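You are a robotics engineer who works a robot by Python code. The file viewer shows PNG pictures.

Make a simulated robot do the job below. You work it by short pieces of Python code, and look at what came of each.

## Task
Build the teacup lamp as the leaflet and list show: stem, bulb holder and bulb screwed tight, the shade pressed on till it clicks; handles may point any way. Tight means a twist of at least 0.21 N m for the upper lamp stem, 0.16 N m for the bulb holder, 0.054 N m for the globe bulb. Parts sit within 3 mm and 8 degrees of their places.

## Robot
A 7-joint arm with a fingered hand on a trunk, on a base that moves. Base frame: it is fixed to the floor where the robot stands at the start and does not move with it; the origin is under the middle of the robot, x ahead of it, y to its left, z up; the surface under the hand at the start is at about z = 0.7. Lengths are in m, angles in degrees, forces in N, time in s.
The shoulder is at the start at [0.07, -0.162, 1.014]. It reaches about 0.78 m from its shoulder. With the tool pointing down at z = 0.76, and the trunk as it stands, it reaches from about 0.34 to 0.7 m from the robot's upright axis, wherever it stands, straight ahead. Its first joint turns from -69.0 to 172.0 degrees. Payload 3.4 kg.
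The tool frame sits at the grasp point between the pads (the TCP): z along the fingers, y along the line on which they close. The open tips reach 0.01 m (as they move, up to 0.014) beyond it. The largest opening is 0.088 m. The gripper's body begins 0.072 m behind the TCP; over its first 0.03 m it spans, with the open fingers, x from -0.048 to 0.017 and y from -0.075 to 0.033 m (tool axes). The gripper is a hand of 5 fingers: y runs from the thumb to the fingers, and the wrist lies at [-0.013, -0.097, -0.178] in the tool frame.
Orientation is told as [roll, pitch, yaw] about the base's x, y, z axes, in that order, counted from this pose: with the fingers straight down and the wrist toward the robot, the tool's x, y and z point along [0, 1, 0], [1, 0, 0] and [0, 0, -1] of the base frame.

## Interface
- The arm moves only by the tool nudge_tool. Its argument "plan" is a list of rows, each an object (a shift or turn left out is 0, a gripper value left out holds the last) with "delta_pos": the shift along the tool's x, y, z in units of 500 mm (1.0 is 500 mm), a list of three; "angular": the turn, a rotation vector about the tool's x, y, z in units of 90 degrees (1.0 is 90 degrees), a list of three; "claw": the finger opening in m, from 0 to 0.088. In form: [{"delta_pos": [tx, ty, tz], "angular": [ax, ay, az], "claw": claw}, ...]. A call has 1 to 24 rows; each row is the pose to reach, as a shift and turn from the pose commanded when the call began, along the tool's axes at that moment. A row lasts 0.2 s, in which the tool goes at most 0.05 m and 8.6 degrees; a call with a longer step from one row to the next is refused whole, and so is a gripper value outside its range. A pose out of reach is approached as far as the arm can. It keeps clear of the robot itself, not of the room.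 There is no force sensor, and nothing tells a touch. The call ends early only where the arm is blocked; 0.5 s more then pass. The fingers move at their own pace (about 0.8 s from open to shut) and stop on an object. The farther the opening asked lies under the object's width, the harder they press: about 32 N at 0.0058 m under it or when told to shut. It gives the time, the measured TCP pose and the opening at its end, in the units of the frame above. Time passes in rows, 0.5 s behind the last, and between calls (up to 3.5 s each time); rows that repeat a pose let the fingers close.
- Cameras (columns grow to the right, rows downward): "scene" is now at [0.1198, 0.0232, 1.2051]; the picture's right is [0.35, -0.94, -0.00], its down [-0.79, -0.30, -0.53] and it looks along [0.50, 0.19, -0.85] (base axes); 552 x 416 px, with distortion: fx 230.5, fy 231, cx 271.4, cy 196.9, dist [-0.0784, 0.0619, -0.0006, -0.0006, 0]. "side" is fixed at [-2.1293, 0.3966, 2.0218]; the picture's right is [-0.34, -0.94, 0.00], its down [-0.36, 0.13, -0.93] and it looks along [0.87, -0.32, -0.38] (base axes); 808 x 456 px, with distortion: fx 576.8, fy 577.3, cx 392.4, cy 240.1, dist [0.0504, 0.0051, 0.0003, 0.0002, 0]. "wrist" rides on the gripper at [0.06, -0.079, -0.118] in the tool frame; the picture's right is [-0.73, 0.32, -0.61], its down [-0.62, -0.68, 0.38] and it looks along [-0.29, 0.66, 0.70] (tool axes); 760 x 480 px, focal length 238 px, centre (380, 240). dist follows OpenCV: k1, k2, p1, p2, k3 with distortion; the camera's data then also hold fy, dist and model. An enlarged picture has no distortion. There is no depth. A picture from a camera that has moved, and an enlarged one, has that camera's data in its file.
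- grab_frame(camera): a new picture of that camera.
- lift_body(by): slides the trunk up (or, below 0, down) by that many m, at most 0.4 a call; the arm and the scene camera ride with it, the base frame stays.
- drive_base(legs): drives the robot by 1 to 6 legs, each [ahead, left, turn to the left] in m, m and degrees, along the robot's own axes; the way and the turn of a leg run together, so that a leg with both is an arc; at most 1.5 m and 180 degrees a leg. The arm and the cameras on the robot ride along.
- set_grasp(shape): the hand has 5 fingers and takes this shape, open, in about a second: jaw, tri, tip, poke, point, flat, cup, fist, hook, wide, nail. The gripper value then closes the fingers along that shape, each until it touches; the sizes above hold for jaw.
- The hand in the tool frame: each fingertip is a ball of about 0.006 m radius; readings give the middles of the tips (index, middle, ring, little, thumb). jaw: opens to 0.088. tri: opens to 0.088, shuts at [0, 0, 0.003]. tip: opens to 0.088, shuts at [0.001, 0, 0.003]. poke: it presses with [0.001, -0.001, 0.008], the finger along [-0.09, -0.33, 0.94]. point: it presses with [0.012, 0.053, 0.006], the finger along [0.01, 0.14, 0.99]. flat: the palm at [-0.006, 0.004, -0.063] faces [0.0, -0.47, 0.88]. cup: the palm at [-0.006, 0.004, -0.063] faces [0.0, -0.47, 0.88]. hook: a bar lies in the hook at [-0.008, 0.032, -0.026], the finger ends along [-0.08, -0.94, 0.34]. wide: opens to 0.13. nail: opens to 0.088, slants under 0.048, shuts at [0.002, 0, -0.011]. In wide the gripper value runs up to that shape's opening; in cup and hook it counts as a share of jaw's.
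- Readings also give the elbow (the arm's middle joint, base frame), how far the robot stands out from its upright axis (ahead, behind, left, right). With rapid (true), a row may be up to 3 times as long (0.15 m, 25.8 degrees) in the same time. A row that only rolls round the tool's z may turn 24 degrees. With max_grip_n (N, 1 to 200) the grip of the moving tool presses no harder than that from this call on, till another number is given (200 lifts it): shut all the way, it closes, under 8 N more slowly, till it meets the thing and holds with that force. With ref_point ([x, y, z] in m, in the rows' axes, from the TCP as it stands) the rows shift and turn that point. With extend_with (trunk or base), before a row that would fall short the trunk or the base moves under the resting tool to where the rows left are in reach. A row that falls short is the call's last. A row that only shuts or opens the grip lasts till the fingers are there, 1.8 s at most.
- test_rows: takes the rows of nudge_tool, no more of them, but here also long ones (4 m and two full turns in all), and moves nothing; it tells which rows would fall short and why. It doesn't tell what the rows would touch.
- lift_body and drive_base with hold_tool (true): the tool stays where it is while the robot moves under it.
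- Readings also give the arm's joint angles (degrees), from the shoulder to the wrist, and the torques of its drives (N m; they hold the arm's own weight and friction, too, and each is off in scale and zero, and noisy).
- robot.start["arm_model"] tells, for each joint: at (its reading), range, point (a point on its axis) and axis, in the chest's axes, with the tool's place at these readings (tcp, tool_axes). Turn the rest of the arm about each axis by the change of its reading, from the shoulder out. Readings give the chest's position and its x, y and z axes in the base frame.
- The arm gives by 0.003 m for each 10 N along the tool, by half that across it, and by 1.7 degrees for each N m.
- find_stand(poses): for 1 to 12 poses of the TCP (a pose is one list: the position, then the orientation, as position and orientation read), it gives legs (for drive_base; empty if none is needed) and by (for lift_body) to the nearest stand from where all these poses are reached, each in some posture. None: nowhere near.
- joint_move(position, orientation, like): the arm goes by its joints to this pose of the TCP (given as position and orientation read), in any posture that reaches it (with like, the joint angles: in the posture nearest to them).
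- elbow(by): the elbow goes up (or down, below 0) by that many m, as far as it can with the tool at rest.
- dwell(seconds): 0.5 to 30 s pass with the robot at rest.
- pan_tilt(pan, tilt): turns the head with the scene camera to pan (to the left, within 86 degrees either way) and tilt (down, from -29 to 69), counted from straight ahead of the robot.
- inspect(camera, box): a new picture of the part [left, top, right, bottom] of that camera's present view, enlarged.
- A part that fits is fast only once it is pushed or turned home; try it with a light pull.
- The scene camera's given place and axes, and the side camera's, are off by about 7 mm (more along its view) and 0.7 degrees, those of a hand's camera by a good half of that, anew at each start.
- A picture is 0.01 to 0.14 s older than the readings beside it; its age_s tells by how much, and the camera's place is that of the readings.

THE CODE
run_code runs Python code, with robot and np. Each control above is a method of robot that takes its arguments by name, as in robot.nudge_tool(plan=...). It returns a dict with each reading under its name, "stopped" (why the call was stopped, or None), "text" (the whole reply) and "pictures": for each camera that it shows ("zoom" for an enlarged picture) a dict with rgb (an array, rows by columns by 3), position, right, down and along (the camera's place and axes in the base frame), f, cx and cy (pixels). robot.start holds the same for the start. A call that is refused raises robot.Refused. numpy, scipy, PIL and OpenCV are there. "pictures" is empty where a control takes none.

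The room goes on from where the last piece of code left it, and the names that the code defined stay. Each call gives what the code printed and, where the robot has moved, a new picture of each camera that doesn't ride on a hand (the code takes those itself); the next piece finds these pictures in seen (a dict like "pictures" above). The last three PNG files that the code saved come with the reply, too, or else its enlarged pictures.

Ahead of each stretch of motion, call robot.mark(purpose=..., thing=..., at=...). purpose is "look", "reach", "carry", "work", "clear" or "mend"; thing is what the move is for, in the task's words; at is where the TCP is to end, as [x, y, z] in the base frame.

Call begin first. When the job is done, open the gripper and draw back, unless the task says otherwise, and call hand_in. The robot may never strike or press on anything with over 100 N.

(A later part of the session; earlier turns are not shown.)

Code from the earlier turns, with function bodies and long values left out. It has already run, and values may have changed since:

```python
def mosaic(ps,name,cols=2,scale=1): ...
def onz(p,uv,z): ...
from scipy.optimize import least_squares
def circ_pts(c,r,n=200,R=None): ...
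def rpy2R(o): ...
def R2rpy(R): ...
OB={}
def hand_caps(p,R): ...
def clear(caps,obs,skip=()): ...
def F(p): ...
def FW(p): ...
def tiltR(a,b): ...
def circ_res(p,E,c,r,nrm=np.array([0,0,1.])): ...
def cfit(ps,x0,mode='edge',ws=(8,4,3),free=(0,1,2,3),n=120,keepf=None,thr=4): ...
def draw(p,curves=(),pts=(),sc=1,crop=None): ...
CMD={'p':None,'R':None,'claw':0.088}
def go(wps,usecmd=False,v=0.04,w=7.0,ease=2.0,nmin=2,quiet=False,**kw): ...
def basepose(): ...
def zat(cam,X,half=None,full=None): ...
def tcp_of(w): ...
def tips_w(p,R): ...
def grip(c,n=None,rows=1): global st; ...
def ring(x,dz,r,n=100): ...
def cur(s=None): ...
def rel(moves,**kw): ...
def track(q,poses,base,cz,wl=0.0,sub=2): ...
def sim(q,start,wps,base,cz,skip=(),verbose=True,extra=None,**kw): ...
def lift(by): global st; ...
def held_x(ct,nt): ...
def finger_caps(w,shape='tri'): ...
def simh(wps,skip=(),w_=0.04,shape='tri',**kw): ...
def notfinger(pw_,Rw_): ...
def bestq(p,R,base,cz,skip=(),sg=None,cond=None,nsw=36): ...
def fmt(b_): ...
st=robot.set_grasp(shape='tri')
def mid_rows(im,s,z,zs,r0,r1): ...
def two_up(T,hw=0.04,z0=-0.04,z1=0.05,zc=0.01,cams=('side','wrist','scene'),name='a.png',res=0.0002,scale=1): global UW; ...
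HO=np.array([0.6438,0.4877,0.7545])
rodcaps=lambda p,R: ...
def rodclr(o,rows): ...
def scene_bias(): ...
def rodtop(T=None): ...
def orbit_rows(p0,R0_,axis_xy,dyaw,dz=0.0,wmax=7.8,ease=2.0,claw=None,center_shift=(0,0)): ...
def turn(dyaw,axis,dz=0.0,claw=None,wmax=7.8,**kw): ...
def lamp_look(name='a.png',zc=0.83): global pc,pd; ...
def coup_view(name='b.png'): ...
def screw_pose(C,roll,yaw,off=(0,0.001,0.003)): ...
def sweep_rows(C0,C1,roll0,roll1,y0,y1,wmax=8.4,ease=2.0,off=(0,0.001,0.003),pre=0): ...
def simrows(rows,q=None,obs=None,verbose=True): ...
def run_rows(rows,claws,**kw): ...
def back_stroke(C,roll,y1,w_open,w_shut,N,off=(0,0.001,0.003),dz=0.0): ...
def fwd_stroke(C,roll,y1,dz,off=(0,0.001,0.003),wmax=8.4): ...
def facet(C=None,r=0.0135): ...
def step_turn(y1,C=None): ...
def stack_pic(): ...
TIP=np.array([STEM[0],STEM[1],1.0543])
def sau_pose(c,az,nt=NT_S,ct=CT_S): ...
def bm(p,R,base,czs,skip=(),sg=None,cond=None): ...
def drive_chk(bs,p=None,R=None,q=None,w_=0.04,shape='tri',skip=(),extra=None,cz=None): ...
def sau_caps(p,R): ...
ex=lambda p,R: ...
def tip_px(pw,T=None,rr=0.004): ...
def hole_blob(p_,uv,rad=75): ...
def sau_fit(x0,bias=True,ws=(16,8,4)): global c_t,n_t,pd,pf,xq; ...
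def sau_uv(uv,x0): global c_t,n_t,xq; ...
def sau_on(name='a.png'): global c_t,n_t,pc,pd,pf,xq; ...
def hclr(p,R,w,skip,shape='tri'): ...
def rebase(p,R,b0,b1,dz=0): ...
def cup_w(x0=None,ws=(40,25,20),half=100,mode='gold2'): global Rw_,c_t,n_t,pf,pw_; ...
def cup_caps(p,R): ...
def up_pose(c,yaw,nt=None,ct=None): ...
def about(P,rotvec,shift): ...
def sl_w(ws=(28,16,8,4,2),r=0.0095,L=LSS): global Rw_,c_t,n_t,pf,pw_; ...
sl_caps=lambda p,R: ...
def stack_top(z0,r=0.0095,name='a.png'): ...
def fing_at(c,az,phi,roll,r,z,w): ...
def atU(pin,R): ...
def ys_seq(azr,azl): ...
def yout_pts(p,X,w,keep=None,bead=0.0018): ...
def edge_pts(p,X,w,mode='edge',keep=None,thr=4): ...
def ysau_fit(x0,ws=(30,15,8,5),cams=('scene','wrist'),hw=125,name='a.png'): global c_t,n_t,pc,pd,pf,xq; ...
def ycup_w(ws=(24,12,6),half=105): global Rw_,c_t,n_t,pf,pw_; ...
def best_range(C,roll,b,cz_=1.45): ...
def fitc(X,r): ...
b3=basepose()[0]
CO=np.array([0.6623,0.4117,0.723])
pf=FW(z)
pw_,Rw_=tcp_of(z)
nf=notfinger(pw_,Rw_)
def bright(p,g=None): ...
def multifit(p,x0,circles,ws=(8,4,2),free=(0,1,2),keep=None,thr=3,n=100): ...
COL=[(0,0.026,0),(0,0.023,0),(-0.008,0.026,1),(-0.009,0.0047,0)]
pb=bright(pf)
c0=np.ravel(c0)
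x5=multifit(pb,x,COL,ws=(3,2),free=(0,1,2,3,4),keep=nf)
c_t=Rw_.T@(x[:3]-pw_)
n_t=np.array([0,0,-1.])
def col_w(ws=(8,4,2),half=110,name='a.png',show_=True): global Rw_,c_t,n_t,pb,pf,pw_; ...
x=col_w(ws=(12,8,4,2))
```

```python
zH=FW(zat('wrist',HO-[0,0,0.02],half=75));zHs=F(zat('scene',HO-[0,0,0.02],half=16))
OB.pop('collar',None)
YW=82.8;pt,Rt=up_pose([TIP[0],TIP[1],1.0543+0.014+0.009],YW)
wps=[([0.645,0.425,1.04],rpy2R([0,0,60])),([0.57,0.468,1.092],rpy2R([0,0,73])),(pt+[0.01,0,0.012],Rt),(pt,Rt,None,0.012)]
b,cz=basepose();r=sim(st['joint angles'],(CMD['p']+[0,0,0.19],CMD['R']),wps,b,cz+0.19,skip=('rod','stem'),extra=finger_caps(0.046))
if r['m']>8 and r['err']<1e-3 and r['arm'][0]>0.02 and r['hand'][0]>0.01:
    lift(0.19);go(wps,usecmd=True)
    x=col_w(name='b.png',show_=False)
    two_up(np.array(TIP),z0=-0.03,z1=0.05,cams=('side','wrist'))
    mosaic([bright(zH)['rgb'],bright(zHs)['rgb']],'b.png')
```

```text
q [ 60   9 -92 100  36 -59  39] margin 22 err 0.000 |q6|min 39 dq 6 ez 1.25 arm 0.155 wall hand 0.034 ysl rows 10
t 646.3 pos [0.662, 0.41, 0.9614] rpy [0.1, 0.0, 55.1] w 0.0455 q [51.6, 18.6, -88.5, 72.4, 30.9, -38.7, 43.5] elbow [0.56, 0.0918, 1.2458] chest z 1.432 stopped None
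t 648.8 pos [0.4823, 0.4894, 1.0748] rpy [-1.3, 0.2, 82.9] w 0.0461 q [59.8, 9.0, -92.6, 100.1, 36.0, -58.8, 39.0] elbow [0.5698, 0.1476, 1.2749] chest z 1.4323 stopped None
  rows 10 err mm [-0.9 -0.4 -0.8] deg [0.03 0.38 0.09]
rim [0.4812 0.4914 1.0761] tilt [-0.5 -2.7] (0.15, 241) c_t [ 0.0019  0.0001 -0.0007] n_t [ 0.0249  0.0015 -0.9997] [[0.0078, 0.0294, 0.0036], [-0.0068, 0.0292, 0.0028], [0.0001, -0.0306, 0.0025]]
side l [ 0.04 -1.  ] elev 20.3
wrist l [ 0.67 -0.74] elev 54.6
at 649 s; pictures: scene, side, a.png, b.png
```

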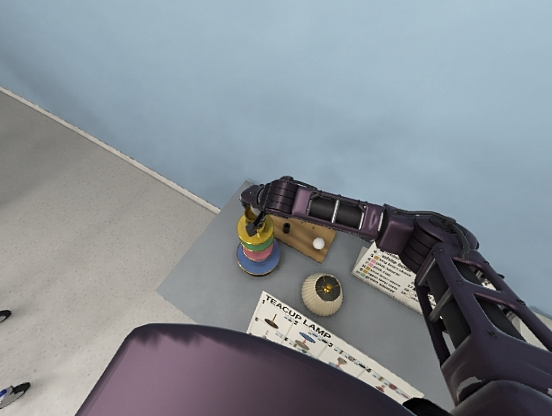

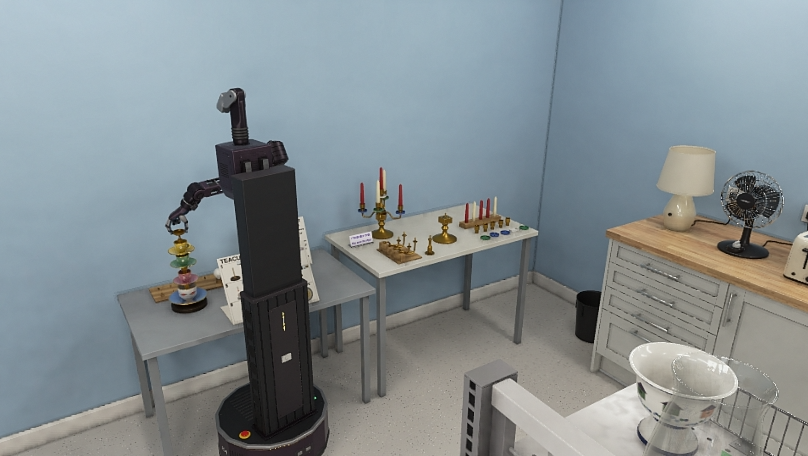

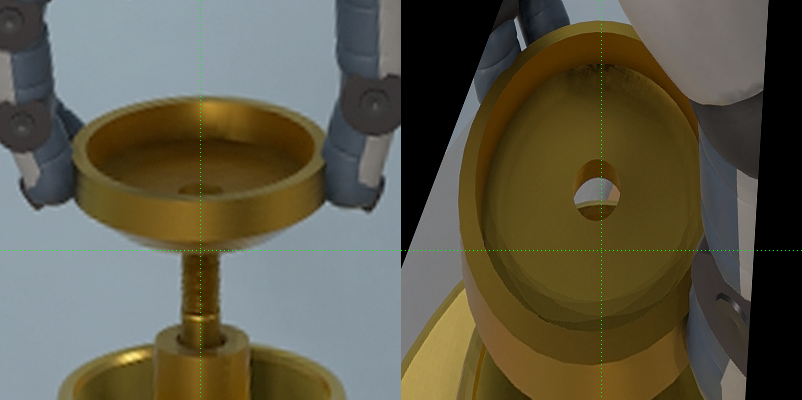

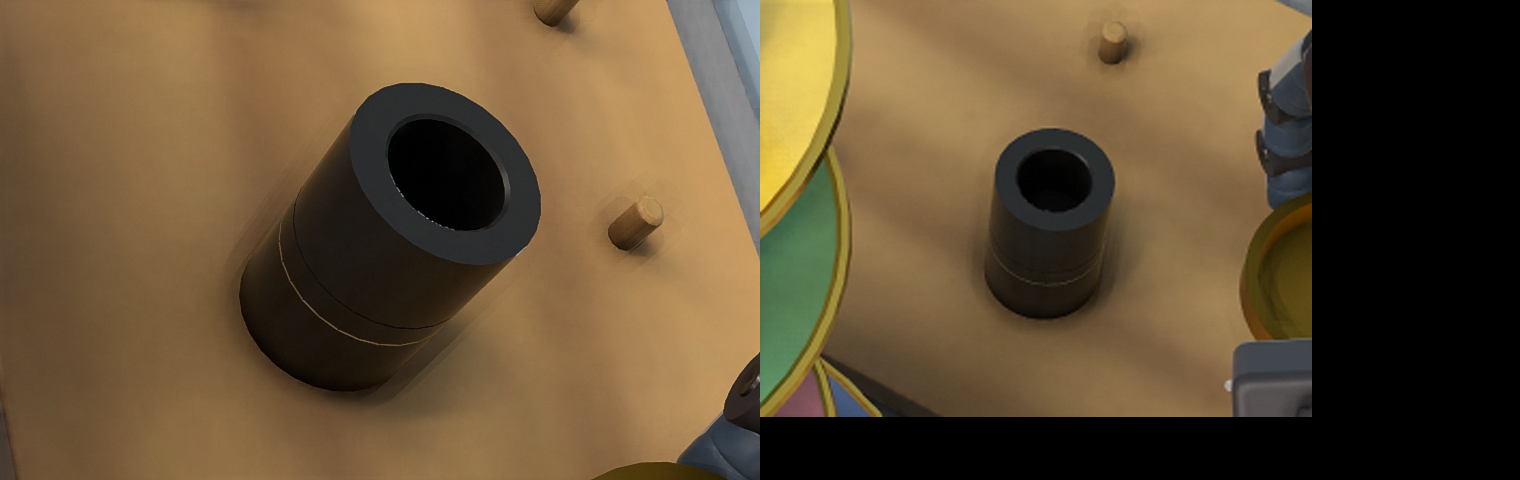

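```python
P=x[:3]-[0,0,0.014]
p1,R1=about(P,[0.3,1.8,0],[0.0004,-0.0002,-0.011])
go([(p1,R1)],usecmd=True,v=0.006)
x=col_w(name='b.png',show_=False)
two_up(np.array(TIP),z0=-0.03,z1=0.04,cams=('side','wrist'))
```

```text
t 650.1 pos [0.4838, 0.4903, 1.0641] rpy [0.1, 0.0, 82.9] w 0.046 q [59.6, 9.4, -93.6, 98.4, 36.9, -55.7, 38.8] elbow [0.5656, 0.1462, 1.2743] chest z 1.4318 stopped None
  rows 4 err mm [-0.1  0.3 -0.5] deg [ 0.06 -0.01  0.09]
rim [0.4829 0.4913 1.0652] tilt [-0.1 -1.7] (0.14, 237) c_t [ 0.0019 -0.     -0.0006] n_t [ 0.0324 -0.0018 -0.9995] [[0.0078, 0.0294, 0.0036], [-0.0068, 0.0292, 0.0028], [0.0001, -0.0306, 0.0025]]
side l [ 0.04 -1.  ] elev 20.3
wrist l [ 0.7  -0.72] elev 53.5
at 650 s; pictures: scene, side, a.png
```

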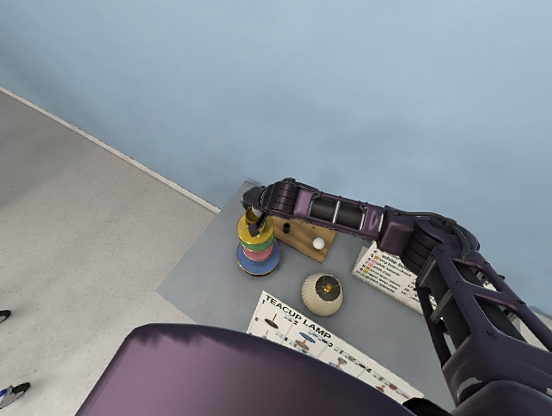

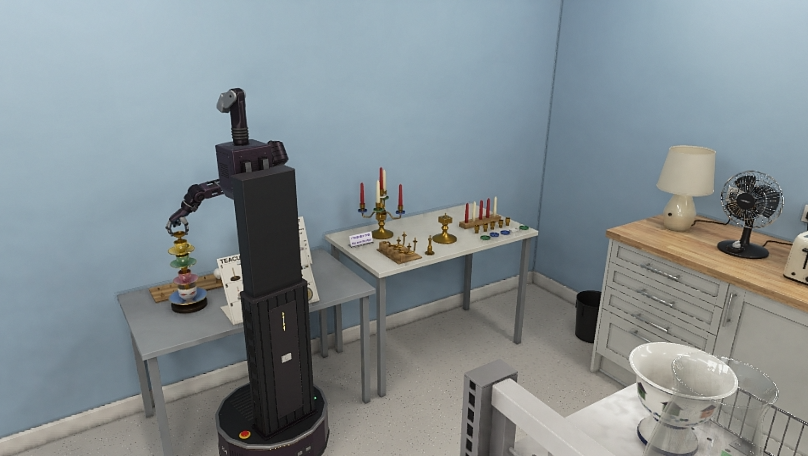

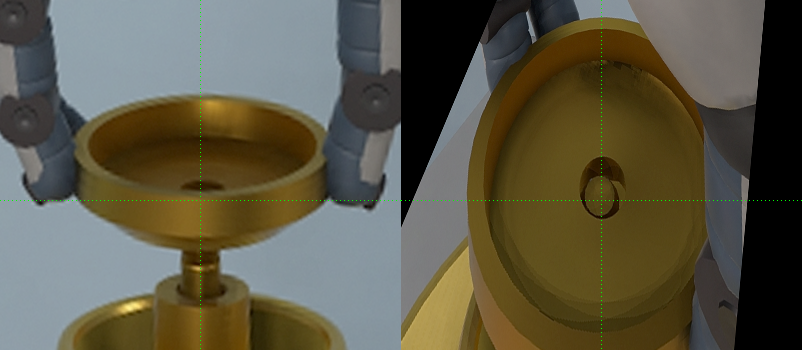

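```python
p1,R1=about(x[:3]-[0,0,0.012],[0,1.0,0],[-0.0004,0,-0.014])
go([(p1,R1)],usecmd=True,v=0.007)
x=col_w(name='b.png',show_=False)
two_up(np.array(TIP),z0=-0.04,z1=0.03,zc=0,cams=('side','wrist'))
```

```text
t 651.6 pos [0.484, 0.4916, 1.0512] rpy [1.0, 0.2, 82.9] w 0.0457 q [58.1, 9.2, -93.9, 96.1, 36.7, -53.4, 37.8] elbow [0.5641, 0.1459, 1.2677] chest z 1.4318 stopped None
  rows 5 err mm [0.3 1.7 1.2] deg [ 0.05 -0.14  0.04]
rim [0.4828 0.4929 1.0533] tilt [-0.3  1.1] (0.18, 234) c_t [ 0.0022  0.0001 -0.0005] n_t [-0.0002  0.0073 -1.    ] [[0.0078, 0.0294, 0.0036], [-0.0077, 0.0296, 0.0042], [0.0015, -0.0296, 0.0026]]
side l [ 0.04 -1.  ] elev 20.3
wrist l [ 0.7  -0.71] elev 51.6
at 652 s; pictures: scene, side, a.png
```

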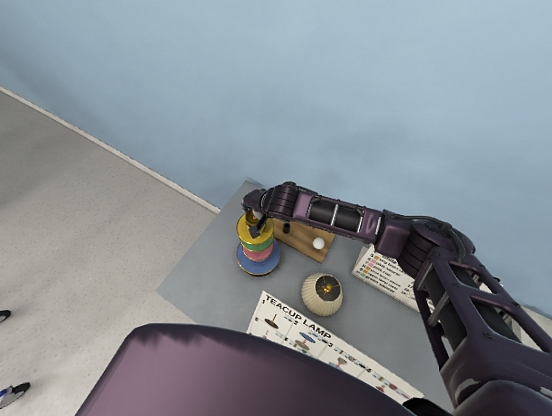

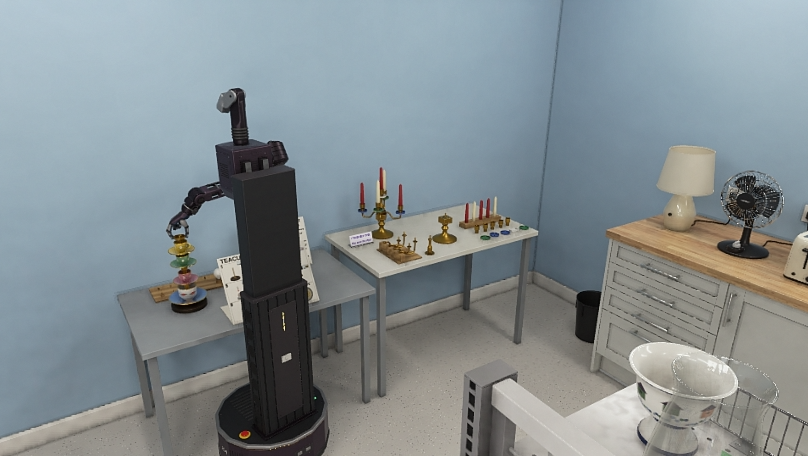

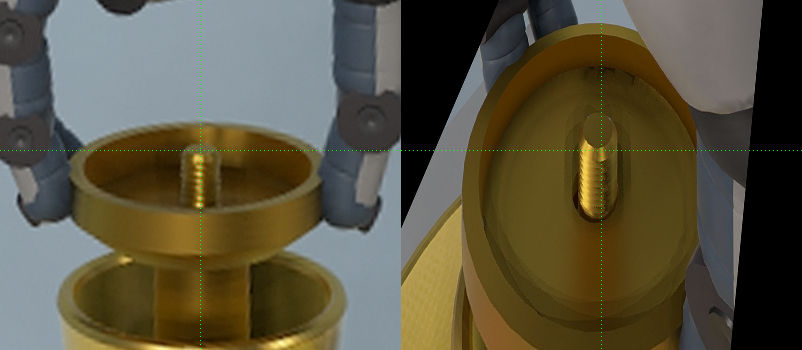

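```python
OB['colL']=np.vstack([circ_pts(np.array([TIP[0],TIP[1],z]),r,20) for z,r in ((1.0505,0.026),(1.0425,0.026))])
HOL=[(0,0.015,0),(0,0.0093,0),(-0.046,0.015,1)]
xh=multifit(bright(zH),list(HO),HOL,ws=(14,8,4,2));print('holder',xh,multifit.err)
for nm,dz_,rr,side in [('top',0,0.015,0),('bore',0,0.0093,0),('bottom',-0.046,0.015,1)]:
    c=xh[:3];v=zH['position']-c;v[2]=0;v/=np.linalg.norm(v)
    y=cfit([bright(zH)],[c[0],c[1],c[2]+dz_,rr],'edge',(5,3,2),free=(2,) if side else (3,),keepf=lambda p,X,x:(((X-c)@v)*side>=0.4*rr*abs(side)));print(nm,y[:4],cfit.err)
mosaic([draw(bright(zH),multifit.C)],'a.png',cols=1)
CTH=np.array([0.0003,0.001,-0.008])
for yaw in range(50,131,10):
    R_=rpy2R([0,0,yaw]);p_=HO-R_@CTH
    print(yaw,'clr %.3f %s'%min(hclr(p_+[0,0,d],R_,0.05,('holder','board','table'))[:2] for d in np.arange(0,0.26,0.02)),[fmt(bestq(p_,R_,b3,cz,skip=('holder','board','table'),sg=-1,nsw=24)) for cz in (1.18,1.24)])
```

```text
holder [0.6457 0.4901 0.7527 0.     0.    ] (0.36, 239)
top [0.6457 0.4901 0.7527 0.0153] (0.6105416669485265, 113)
bore [0.6457 0.4901 0.7527 0.0093] (0.38457805276213064, 120)
bottom [0.6457 0.4901 0.7069 0.015 ] (0.28895120249074147, 44)
50 clr -0.017 gsau ['m29 [ 54   6 -85  66  29 -48  48] ez1.00', 'm23 [ 49   0 -85  49  27 -37  45] ez1.04']
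60 clr -0.001 gsau ['m30 [ 55   7 -85  64  38 -43  34] ez1.00', 'm24 [ 50   1 -85  47  39 -32  26] ez1.04']
70 clr 0.017 ysauL ['m30 [ 56   7 -85  61  50 -38  15] ez1.01', 'm23 [ 51   0 -85  43  57 -28   1] ez1.05']
80 clr 0.035 gsau ['m30 [ 57   7 -85  57  65 -37  -7] ez1.01', 'm21 [ 52  -2 -84  35  79 -29 -28] ez1.05']
90 clr 0.052 gsau ['m28 [ 58   5 -84  51  81 -38 -30] ez1.02', 'm15 [ 53  -8 -83  20 102 -34 -60] ez1.06']
100 clr 0.059 plate ['m25 [ 59   2 -84  42  95 -43 -52] ez1.02', '   --']
110 clr 0.052 plate ['m19 [ 63  -4 -97  27 122 -47 -75] ez1.04', '   --']
120 clr 0.046 plate ['   --', '   --']
130 clr 0.040 plate ['   --', '   --']
at 652 s; pictures: a.png
```

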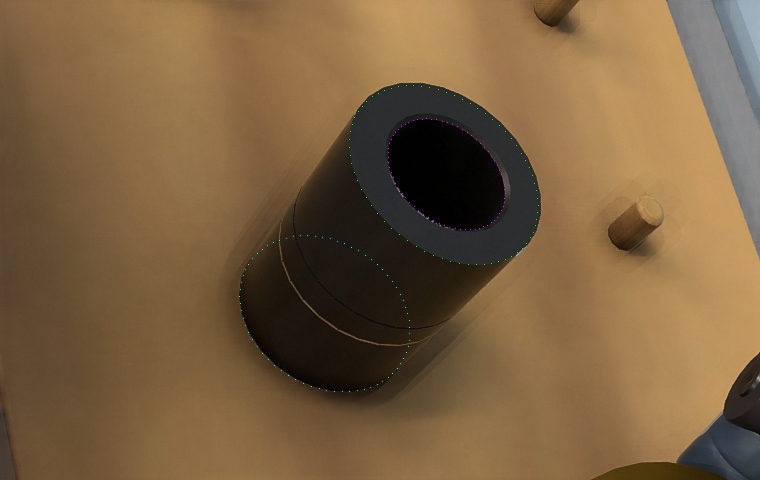

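```python
YH=82;RH=rpy2R([0,0,YH]);HO=np.array([0.6445,0.4885,0.7540]);pg=HO-RH@CTH;dz=0.21;hov=pg+[0,0,0.035]
robot.mark(purpose='clear',thing='brass collar',at=[0.484,0.491,1.085])
grip(0.058)
rel([([0,0,0.035],0.06)],v=0.02)
stack_top(1.0505,0.026,name='b.png')
wps=[([0.56,0.488,1.085],RH,0.055),([0.632,0.488,1.05],RH,0.048),(hov+[0,0,dz],RH,0.046)]
r=simh(wps,w_=0.06,skip=('rod','stem'))
b,cz=basepose()
o=track(r['q'],[(hov,RH),(pg,RH)],b,cz-dz);print([(x[0].round(),round(x[3])) for x in o],clear([(o[-1][4],o[-1][1],0.055),(o[-1][1],o[-1][2],0.048)],OB))
if r['m']>8 and r['err']<1e-3 and r['arm'][0]>0.02 and r['hand'][0]>0.01:
    robot.mark(purpose='reach',thing='bulb holder',at=[float(v) for v in pg])
    go(wps,usecmd=True);lift(-dz)
    z=zat('wrist',HO-[0,0,0.02],half=75);pf=FW(z);pb=bright(pf);pw_,Rw_=tcp_of(z);nf=notfinger(pw_,Rw_)
    xh=multifit(pb,list(HO),HOL,ws=(16,10,6,3,2),keep=nf);print('holder',xh,multifit.err,'in tool',Rw_.T@(xh[:3]-pw_),pw_,cur()[0])
    mosaic([draw(pb,multifit.C)],'a.png',cols=1)
```

```text
grip w 0.0594 tips [[0.0069, 0.0351, 0.0045], [-0.0074, 0.0355, 0.0042], [-0.0211, -0.0058, -0.047], [-0.0296, -0.0073, -0.0519], [0.0008, -0.0351, 0.0029]] stopped None
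t 654.0 pos [0.4842, 0.4894, 1.0855] rpy [1.0, 0.2, 82.9] w 0.061 q [61.3, 9.9, -91.7, 100.8, 39.8, -57.9, 38.5] elbow [0.5742, 0.1476, 1.2818] chest z 1.4318 stopped None
  rows 4 err mm [ 0.5 -0.1  0.3] deg [ 0.07 -0.14  0.03]
q [ 60   6 -92  53  75 -32 -11] margin 25 err 0.000 |q6|min 32 dq 10 ez 1.27 arm 0.113 wall hand 0.027 colL rows 8
[(array([ 60.,   6., -92.,  53.,  75., -32., -11.]), 29), (array([ 56.,   1., -90.,  41.,  82., -29., -24.]), 24)] (np.float64(0.08212392126822934), 'leaflet', 0)
t 656.2 pos [0.6451, 0.4871, 0.9903] rpy [0.3, 0.2, 82.1] w 0.0467 q [59.2, 5.7, -91.1, 53.7, 73.9, -32.7, -11.0] elbow [0.561, 0.1633, 1.2723] chest z 1.4321 stopped None
  rows 8 err mm [ 0.5 -0.5 -0.7] deg [-0.13  0.29  0.09]
t 659.0 pos [0.6437, 0.4868, 0.7798] rpy [0.3, 0.2, 82.1] w 0.0467 q [60.1, 5.8, -93.0, 54.2, 74.7, -31.9, -10.0] elbow [0.5625, 0.1678, 1.0659] chest z 1.2214 stopped None
holder [0.6445 0.4892 0.7531 0.     0.    ] (0.4, 226) in tool [0.0005 0.0003 0.0275] [0.645  0.4888 0.7806] [0.6444 0.4878 0.7802]
at 659 s; pictures: scene, side, b.png, a.png
```

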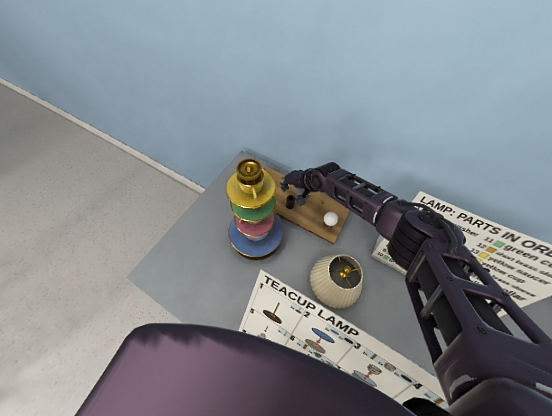

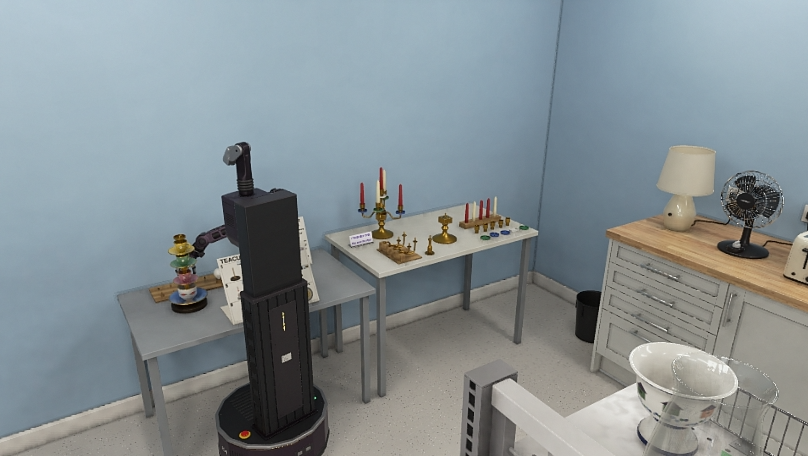

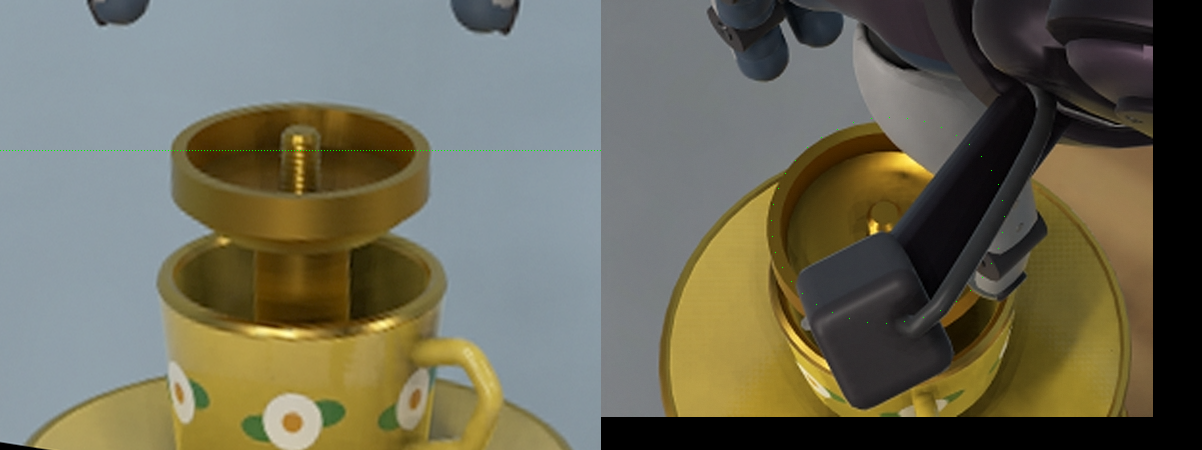

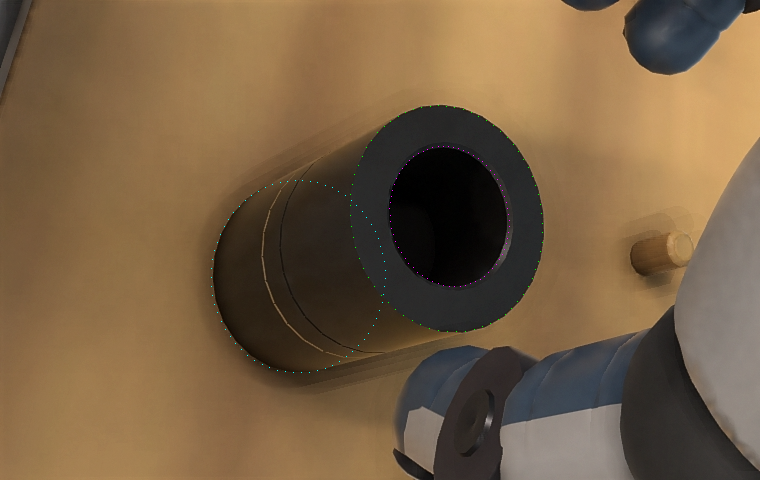

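```python
c=xh[:3];v=pf['position']-c;v[2]=0;v/=np.linalg.norm(v)
for nm,dz_,rr,side in [('top',0,0.015,0),('bore',0,0.0093,0),('line',-0.024,0.015,1),('gold',-0.029,0.015,1),('bottom',-0.045,0.015,1)]:
    y=cfit([pb],[c[0],c[1],c[2]+dz_,rr],'edge',(5,3,2),free=(2,) if side else (3,),keepf=lambda p,X,x:(((X-c)@v)*side>=0.4*rr*abs(side)));print(nm,round(y[2]-c[2],4),round(y[3],4),cfit.err)
d=Rw_@(Rw_.T@(xh[:3]-pw_)-CTH);print(d)
go([(CMD['p']+d+[0,0,0.0005],rpy2R([-0.2,-0.1,YH]),0.04)],usecmd=True,v=0.014)
HOL=[(0,0.0152,0),(0,0.0093,0),(-0.045,0.015,1)]
c_t=CTH.copy();n_t=np.array([0,0,-1.])
def hol_w(ws=(10,6,3,2),half=80,name='a.png',show_=True,free=(0,1,2,3,4),circles=None):
    global pf,pb,c_t,n_t,pw_,Rw_
    x0=held_x(c_t,n_t);z=zat('wrist',x0[:3]-[0,0,0.018],half=half);pf=FW(z);pb=bright(pf,2.2);pw_,Rw_=tcp_of(z);x0[:3]+=pw_-cur()[0];nf=notfinger(pw_,Rw_)
    x=multifit(pb,x0,circles or HOL,ws=ws,free=free,keep=nf);c_t=Rw_.T@(x[:3]-pw_);n_t=Rw_.T@tiltR(*x[3:])[:,2]
    print('top',x[:3],'tilt',np.degrees(x[3:]).round(1),multifit.err,'c_t',c_t,'n_t',n_t,np.array(st['fingertips'])[[0,1,4]].tolist())
    if show_: mosaic([draw(pb,multifit.C)],name,cols=1)
    return x
x=hol_w(ws=(16,10,6,3,2),free=(0,1,2))
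```

```text
top 0.0 0.0151 (0.3872576130357025, 118)
bore 0.0 0.0092 (0.9723510710414001, 112)
line -0.0266 0.015 (0.18238191650441446, 44)
gold -0.0272 0.015 (0.5401777638979279, 44)
bottom -0.0453 0.015 (0.1963988187945591, 44)
[-0.0005 -0.0007 -0.0355]
t 660.5 pos [0.643, 0.4866, 0.7453] rpy [-0.3, 0.0, 82.1] w 0.0398 q [55.6, 1.7, -91.0, 43.7, 79.2, -28.8, -20.9] elbow [0.5412, 0.1806, 1.0453] chest z 1.2217 stopped None
  rows 5 err mm [-1.6  0.8 -1. ] deg [-0.15 -0.05  0.14]
top [0.6426 0.4897 0.7532] tilt [-0.1 -0.3] (0.53, 149) c_t [-0.0002  0.001  -0.0085] n_t [ 0.0005 -0.0008 -1.    ] [[0.0069, 0.0263, 0.003], [-0.0069, 0.0259, 0.0033], [0.0007, -0.0268, 0.0026]]
at 661 s; pictures: scene, side, a.png
```

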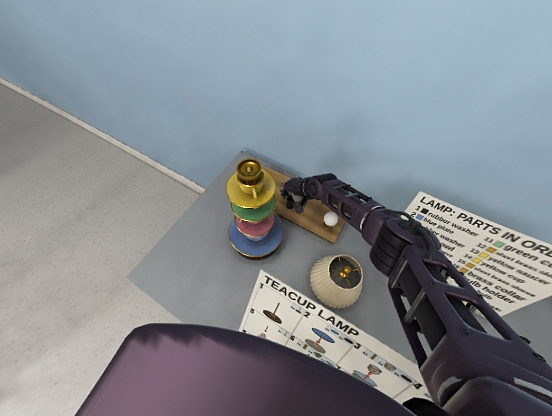

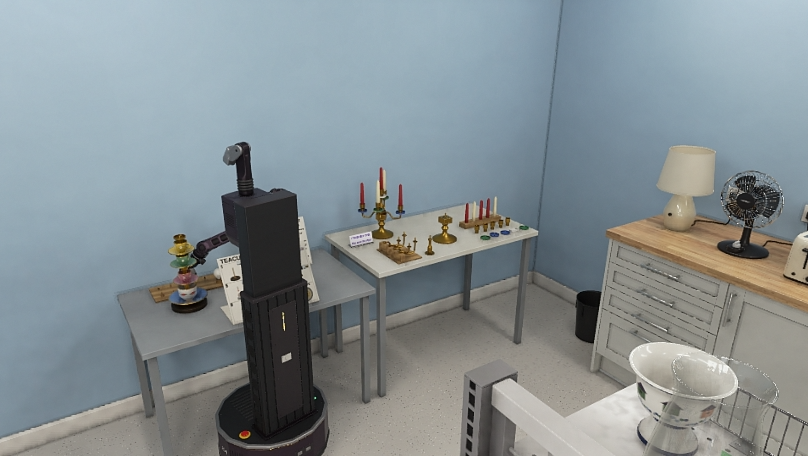

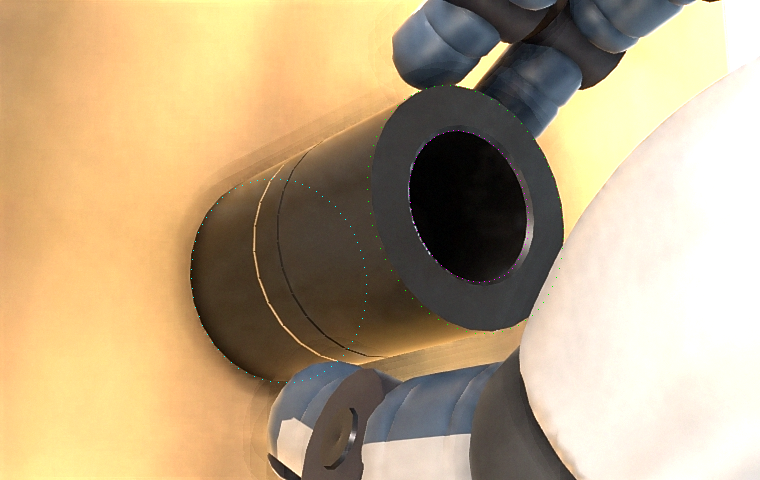

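```python
grip(0.023,12)
robot.mark(purpose='carry',thing='bulb holder',at=[0.4825,0.4909,1.09])
rel([[0,0,0.05]],v=0.016)
OB.pop('holder',None)
x=hol_w()
```

```text
grip w 0.0258 tips [[0.0068, 0.0177, 0.0033], [-0.0073, 0.0179, 0.0031], [-0.0214, -0.0068, -0.0515], [-0.0298, -0.0059, -0.0559], [0.0003, -0.0174, 0.0015]] stopped None
t 663.6 pos [0.6434, 0.4869, 0.7962] rpy [-0.3, 0.0, 82.1] w 0.0246 q [61.0, 7.5, -92.0, 58.6, 70.7, -33.9, -5.7] elbow [0.5681, 0.1563, 1.0705] chest z 1.2217 stopped None
  rows 6 err mm [-0.3  0.6 -0.4] deg [-0.16 -0.14  0.12]
top [0.6458 0.4895 0.8026] tilt [-0.1 -0.7] (0.26, 137) c_t [-0.0012  0.0019 -0.0077] n_t [ 0.005  -0.0021 -1.    ] [[0.0068, 0.0177, 0.0033], [-0.0083, 0.0186, 0.0031], [0.0, -0.0193, 0.0025]]
at 664 s; pictures: scene, side, a.png
```

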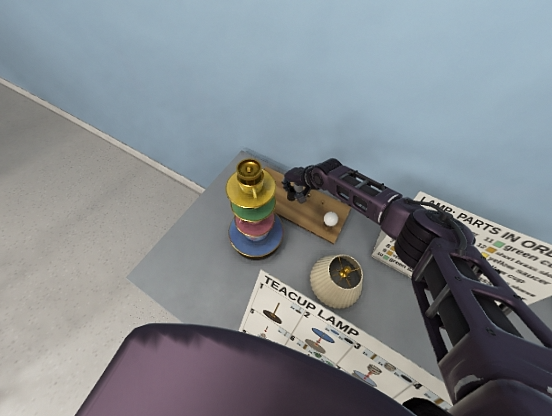

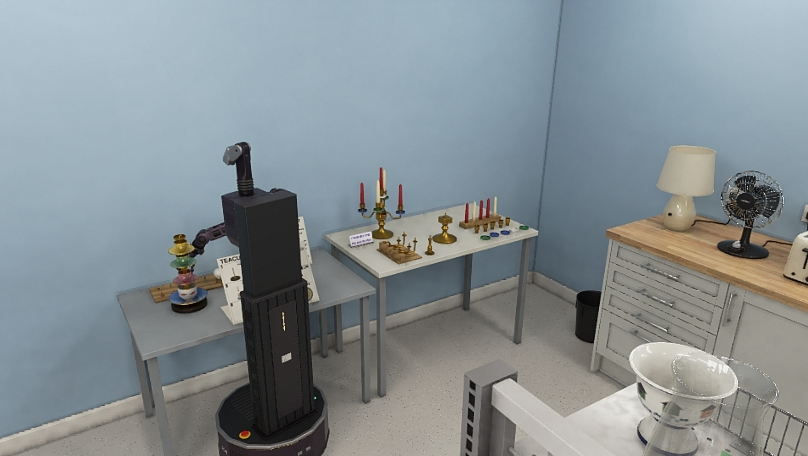

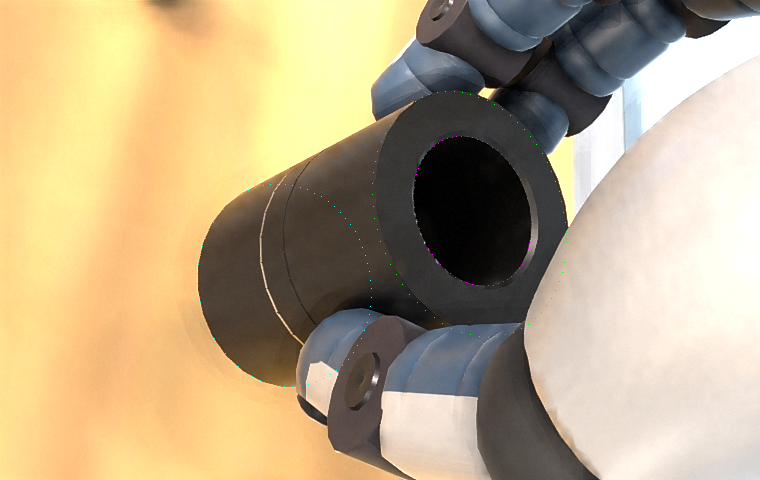

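```python
LH=0.0453;YS=166
pt,Rt=up_pose([TIP[0],TIP[1],1.0543+LH+0.008],YS)
wps=[([0.625,0.487,1.085],rpy2R([0,0,92])),([0.555,0.489,1.112],rpy2R([0,0,128])),(pt+[0.008,0,0.01],Rt),(pt,Rt,None,0.012)]
held=lambda p,R:finger_caps(0.025)(p,R)+[(p+R@[0,0,0.005],p+R@[0,0,0.024],0.015)]
b,cz=basepose();r=sim(st['joint angles'],(CMD['p']+[0,0,0.228],CMD['R']),wps,b,cz+0.228,skip=('rod','stem'),extra=held,w=8.0)
rows=orbit_rows(pt-[0,0,0.012],Rt,TIP[:2],-112);o=track(r['q'],[(x_[0],x_[1]) for x_ in rows],b,cz+0.228)
for x_,rw in list(zip(o,rows))[::3]: print(round(R2rpy(rw[1])[2]),x_[0].round(),round(x_[3]),round(x_[5],4),clear([(x_[4],x_[1],0.055),(x_[1],x_[2],0.048)],OB)[:2],clear(hand_caps(rw[0],rw[1]),OB)[:2])
```

```text
q [ 67  -5 -89  59 106 -75 -85] margin 6 err 0.000 |q6|min 34 dq 9 ez 1.30 arm 0.115 wall hand 0.020 colL rows 14
164 [ 65.  -5. -89.  58. 105. -74. -85.] 7 0.0 (np.float64(0.15603786702201844), 'wall') (np.float64(0.09242157760585251), 'colL')
144 [ 64.   3. -89.  72.  97. -60. -60.] 21 0.0 (np.float64(0.174745564888726), 'wall') (np.float64(0.09242623195192998), 'colL')
121 [ 65.   8. -93.  85.  81. -47. -25.] 31 0.0 (np.float64(0.17946703724177127), 'colL') (np.float64(0.09245713095301802), 'colL')
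99 [ 63.  10. -94.  95.  54. -48.  15.] 33 0.0 (np.float64(0.1794659287777069), 'colL') (np.float64(0.09245524183612072), 'colL')
76 [ 56.   9. -90. 100.  32. -62.  44.] 19 0.0 (np.float64(0.17951548744432433), 'colL') (np.float64(0.09242556367104682), 'colL')
56 [ 52.   5. -88. 101.  20. -78.  63.] 3 0.0 (np.float64(0.17956664950309204), 'colL') (np.float64(0.09242158998546873), 'colL')
at 664 s; pictures: none, as the robot has not moved
```

```python
YS=164;pt,Rt=up_pose([TIP[0],TIP[1],1.0543+LH+0.007],YS)
wps=[([0.625,0.487,1.085],rpy2R([0,0,92])),([0.555,0.489,1.112],rpy2R([0,0,128])),(pt+[0.008,0,0.01],Rt),(pt,Rt,None,0.012)]
lift(0.228);go(wps,usecmd=True,w=8.0)
print(st["joints allow a turn about the tool's z of"])
x=hol_w(name='b.png')
two_up(np.array(TIP),z0=-0.03,z1=0.07,zc=0.015,cams=('side','wrist','scene'))
```

```text
t 667.1 pos [0.6452, 0.4864, 1.0219] rpy [-0.3, 0.0, 82.1] w 0.0227 q [61.6, 7.5, -93.6, 58.4, 71.9, -33.0, -5.5] elbow [0.5731, 0.1569, 1.3034] chest z 1.4507 stopped None
t 670.5 pos [0.4841, 0.491, 1.0981] rpy [0.4, 0.0, 163.8] w 0.0233 q [68.1, -4.3, -92.2, 60.6, 108.4, -71.6, -83.2] elbow [0.5541, 0.2227, 1.334] chest z 1.4503 stopped None
  rows 14 err mm [ 0.2  1.7 -0.6] deg [-0.    0.2  -0.19]
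[160.0, -20.0]
top [0.4833 0.4937 1.1058] tilt [-1.8  0.6] (0.26, 127) c_t [-0.0024  0.0017 -0.0072] n_t [-0.0274  0.0018 -0.9996] [[0.008, 0.0168, 0.0031], [-0.0072, 0.0181, 0.0029], [0.0004, -0.0176, 0.0025]]
side l [ 0.04 -1.  ] elev 20.3
wrist l [0.81 0.58] elev 59.1
scene l [ 0.78 -0.63] elev 62.4
at 670 s; pictures: scene, side, b.png, a.png
```

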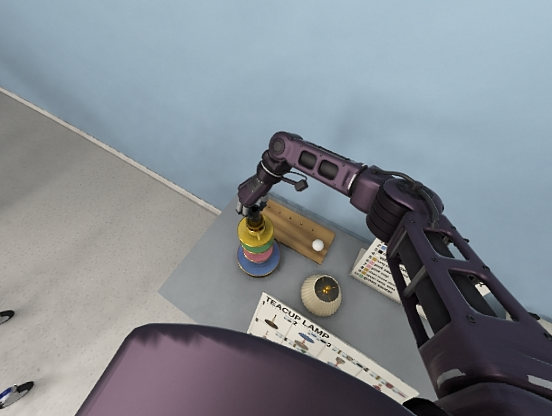

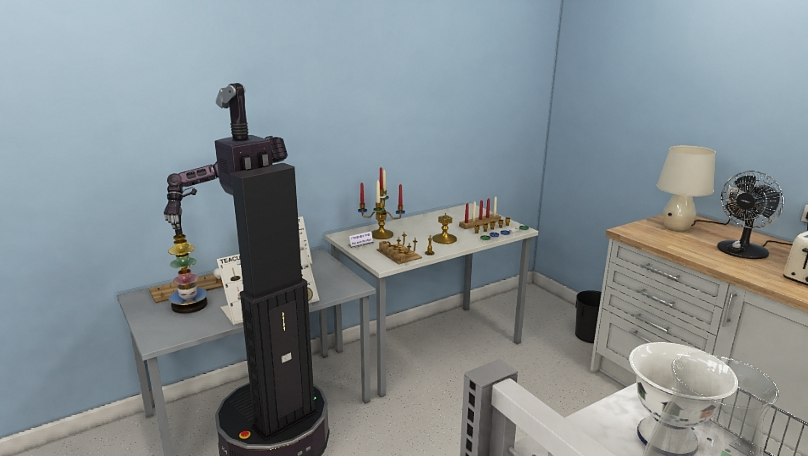

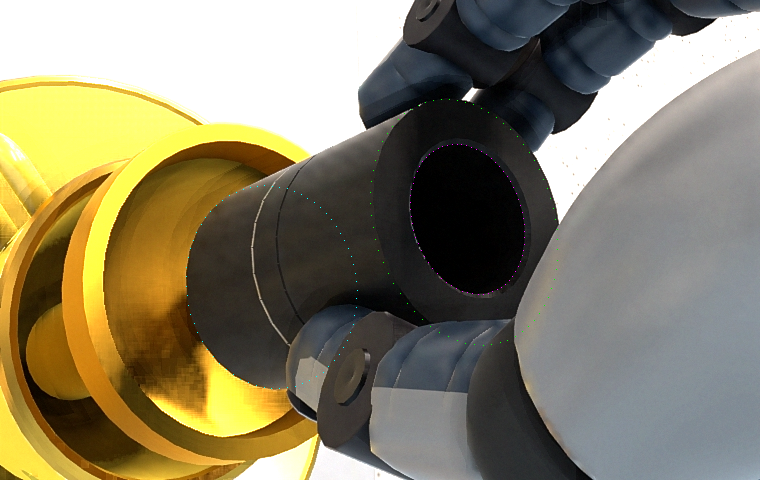

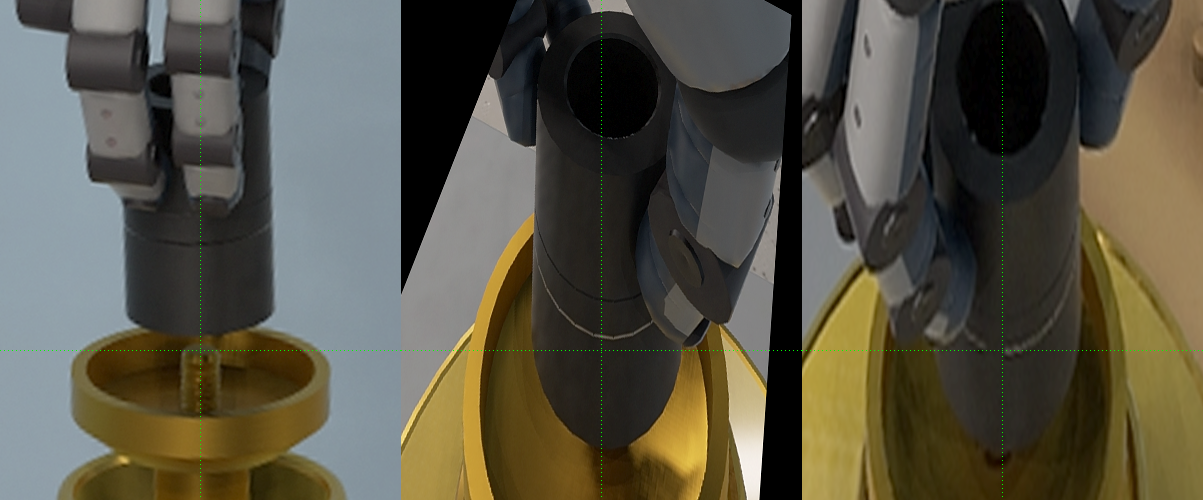

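```python
def notcyl(x,r,L):
    n=tiltR(x[3],x[4])[:,2];cs=[x[:3]-n*s for s in np.linspace(0,L,8)]
    def k(p,X):
        o=p['position'];d=X-o;d/=np.linalg.norm(d,axis=1)[:,None];ok=np.ones(len(X),bool)
        for c in cs:
            t=((c-o)@n)/(d@n);ok&=np.linalg.norm(o+d*t[:,None]-c,axis=1)>r+0.0015
        return ok
    return k
def hol_vs_collar(x):
    nf=notfinger(pw_,Rw_);nc=notcyl(x,0.015,LH)
    xc=multifit(pf,[TIP[0],TIP[1],1.0503],COL[:3],ws=(14,8,4,2),keep=lambda p,X:nf(p,X)&nc(p,X));bot=x[:3]-tiltR(*x[3:])[:,2]*LH
    print('collar',xc[:3],multifit.err,'holder foot',bot,'foot-collar mm',((bot-xc[:3])*1e3).round(1));return xc,bot
xc,bot=hol_vs_collar(x);C1=multifit.C
im,s,z,l,p_=UW['scene'];print('scene holder',mid_rows(im,s,z,[0.002,0.006],0.012,0.018).tolist(),'collar',mid_rows(im,s,z,[-0.004,-0.008],0.0245,0.029).tolist())
im,s,z,l,p_=UW['side'];print('side holder',mid_rows(im,s,z,[0.009,0.014,0.02,0.026],0.012,0.018).tolist(),'rod',mid_rows(im,s,z,[-0.004,-0.008],0.003,0.005).tolist(),'collar',mid_rows(im,s,z,[-0.006,-0.010],0.0245,0.029).tolist())
im,s,z,l,p_=UW['wrist'];print('wrist holder',mid_rows(im,s,z,[0.002,0.004],0.012,0.018).tolist())
mosaic([draw(pf,C1)],'a.png',cols=1)
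```

```text
collar [0.4808 0.4915 1.0513] (0.13, 167) holder foot [0.4828 0.4923 1.0605] foot-collar mm [2.  0.8 9.2]
scene holder [[2.0, 0.9, 14.5], [6.0, 0.8, 14.8]] collar [[-4.0, -1.2, 26.0], [-8.0, -1.0, 26.4]]
side holder [[9.0, -0.2, 14.8], [14.0, -0.2, 14.8], [20.0, -0.3, 14.9], [26.0, -0.5, 14.7]] rod [[-4.0, 0.1, 3.9], [-8.0, -0.4, 3.6]] collar [[-6.0, -0.0, 25.8], [-10.0, -0.1, 25.9]]
wrist holder [[2.0, 1.5, 15.3], [4.0, 2.1, 15.9]]
at 670 s; pictures: a.png
```

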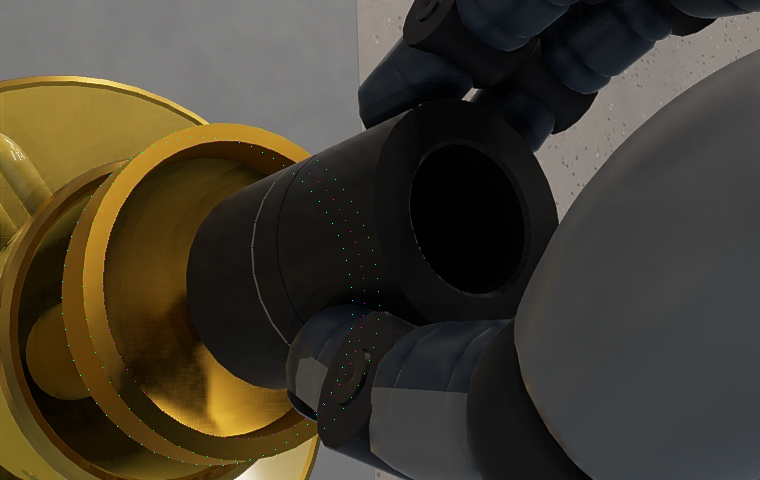

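```python
p1,R1=about(bot,[1.3,-0.4,0],[-0.0022,-0.0002,-0.0045])
go([(p1,R1)],usecmd=True,v=0.004)
def hol_look():
    global x,xc,bot
    x=hol_w(show_=False);xc,bot=hol_vs_collar(x)
    two_up(np.array(TIP),z0=-0.03,z1=0.06,zc=0.012,cams=('side','wrist','scene'));zb=bot[2]-TIP[2]
    im,s,z,l,p_=UW['scene'];print('scene holder',mid_rows(im,s,z,[zb,zb+0.003],0.012,0.018).tolist(),'collar',mid_rows(im,s,z,[-0.004,-0.008],0.0245,0.029).tolist())
    im,s,z,l,p_=UW['side'];print('side holder',mid_rows(im,s,z,[zb+0.003,zb+0.008,zb+0.014,zb+0.02],0.012,0.018).tolist(),'collar',mid_rows(im,s,z,[-0.006,-0.010],0.0245,0.029).tolist())
hol_look()
```

```text
t 671.9 pos [0.4822, 0.4874, 1.094] rpy [-0.8, -0.1, 163.6] w 0.021 q [67.4, -3.4, -92.2, 62.3, 107.5, -70.1, -83.1] elbow [0.5559, 0.2182, 1.3315] chest z 1.4493 stopped None
  rows 4 err mm [ 0.5  0.5 -0.3] deg [-0.21  0.3  -0.34]
top [0.4812 0.4922 1.1006] tilt [-0.9 -0.3] (0.25, 124) c_t [-0.0022  0.0013 -0.0063] n_t [-0.0266  0.0097 -0.9996] [[0.0083, 0.016, 0.0043], [-0.0074, 0.0181, 0.0041], [0.0001, -0.0196, 0.0025]]
collar [0.4833 0.491  1.0505] (0.54, 68) holder foot [0.4814 0.4915 1.0553] foot-collar mm [-1.9  0.5  4.8]
side l [ 0.04 -1.  ] elev 20.3
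wrist l [0.84 0.54] elev 58.0
scene l [ 0.78 -0.63] elev 62.4
scene holder [[1.0, -0.9, 16.3], [4.0, -0.1, 15.5]] collar [[-4.0, -1.2, 26.0], [-8.0, -0.8, 26.4]]
side holder [[4.0, 0.8, 14.8], [9.0, 0.8, 14.8], [15.0, 0.6, 14.8], [21.0, 0.6, 14.8]] collar [[-6.0, -0.0, 25.8], [-10.0, 0.1, 25.9]]
at 672 s; pictures: scene, side, a.png
```

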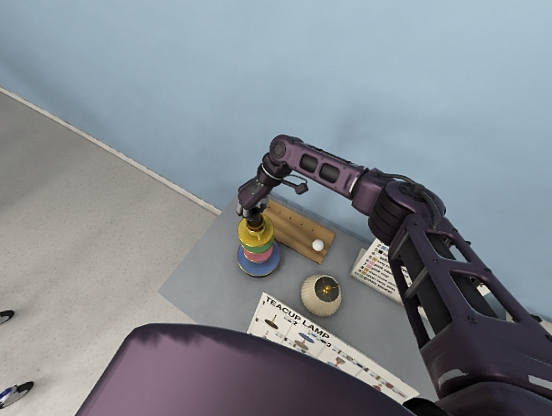

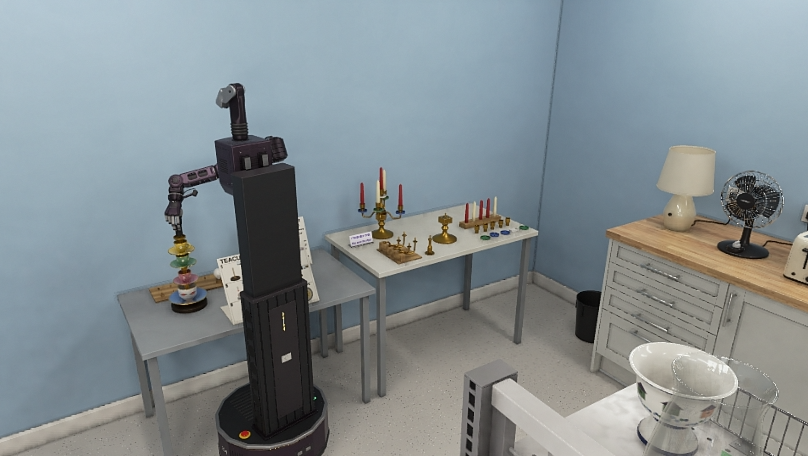

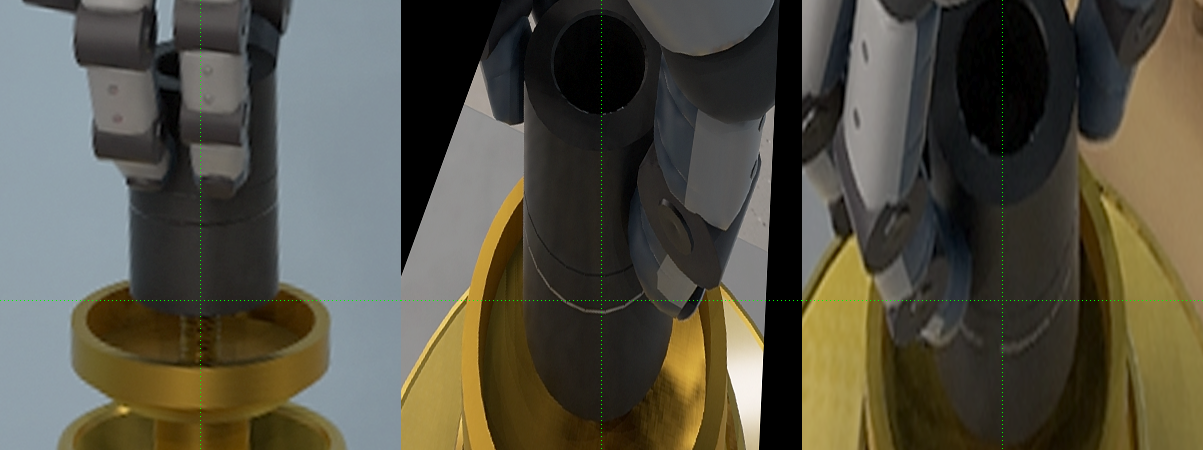

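```python
rel([[-0.0012,0.0008,-0.0006],[-0.0012,0.0008,-0.0052]],v=0.0016)
def hol_vs_collar(x):
    nf=notfinger(pw_,Rw_);nc=notcyl(x,0.015,LH)
    xc=multifit(pf,[0.4808,0.4915,1.0513],COL[:3],ws=(8,4,2),keep=lambda p,X:nf(p,X)&nc(p,X));bot=x[:3]-tiltR(*x[3:])[:,2]*LH
    print('collar',xc[:3],multifit.err,'holder foot',bot,'foot-collar mm',((bot-xc[:3])*1e3).round(1));return xc,bot
hol_look()
```

```text
t 673.2 pos [0.4807, 0.4895, 1.0883] rpy [-0.8, -0.1, 163.6] w 0.021 q [66.8, -3.9, -92.3, 61.4, 107.2, -69.9, -83.6] elbow [0.5522, 0.2154, 1.3298] chest z 1.4493 stopped None
  rows 6 err mm [ 0.5  1.4 -0.9] deg [-0.24  0.29 -0.35]
top [0.4805 0.4935 1.0946] tilt [-0.8  0.1] (0.27, 131) c_t [-0.0022  0.001  -0.0064] n_t [-0.0263  0.0027 -0.9997] [[0.0083, 0.016, 0.0043], [-0.0074, 0.0181, 0.0041], [0.0001, -0.0196, 0.0025]]
collar [0.4808 0.4919 1.0503] (0.14, 162) holder foot [0.4804 0.4928 1.0493] foot-collar mm [-0.4  0.9 -1. ]
side l [ 0.04 -1.  ] elev 20.3
wrist l [0.84 0.54] elev 57.5
scene l [ 0.78 -0.63] elev 62.4
scene holder [[-5.0, 0.1, 13.7], [-2.0, -0.9, 14.7]] collar [[-4.0, -1.2, 26.0], [-8.0, -0.8, 26.4]]
side holder [[-2.0, -0.3, 15.1], [3.0, -0.4, 14.4], [9.0, -0.4, 14.8], [15.0, -0.5, 14.9]] collar [[-6.0, -0.0, 25.8], [-10.0, -0.0, 26.0]]
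at 673 s; pictures: scene, side, a.png
```

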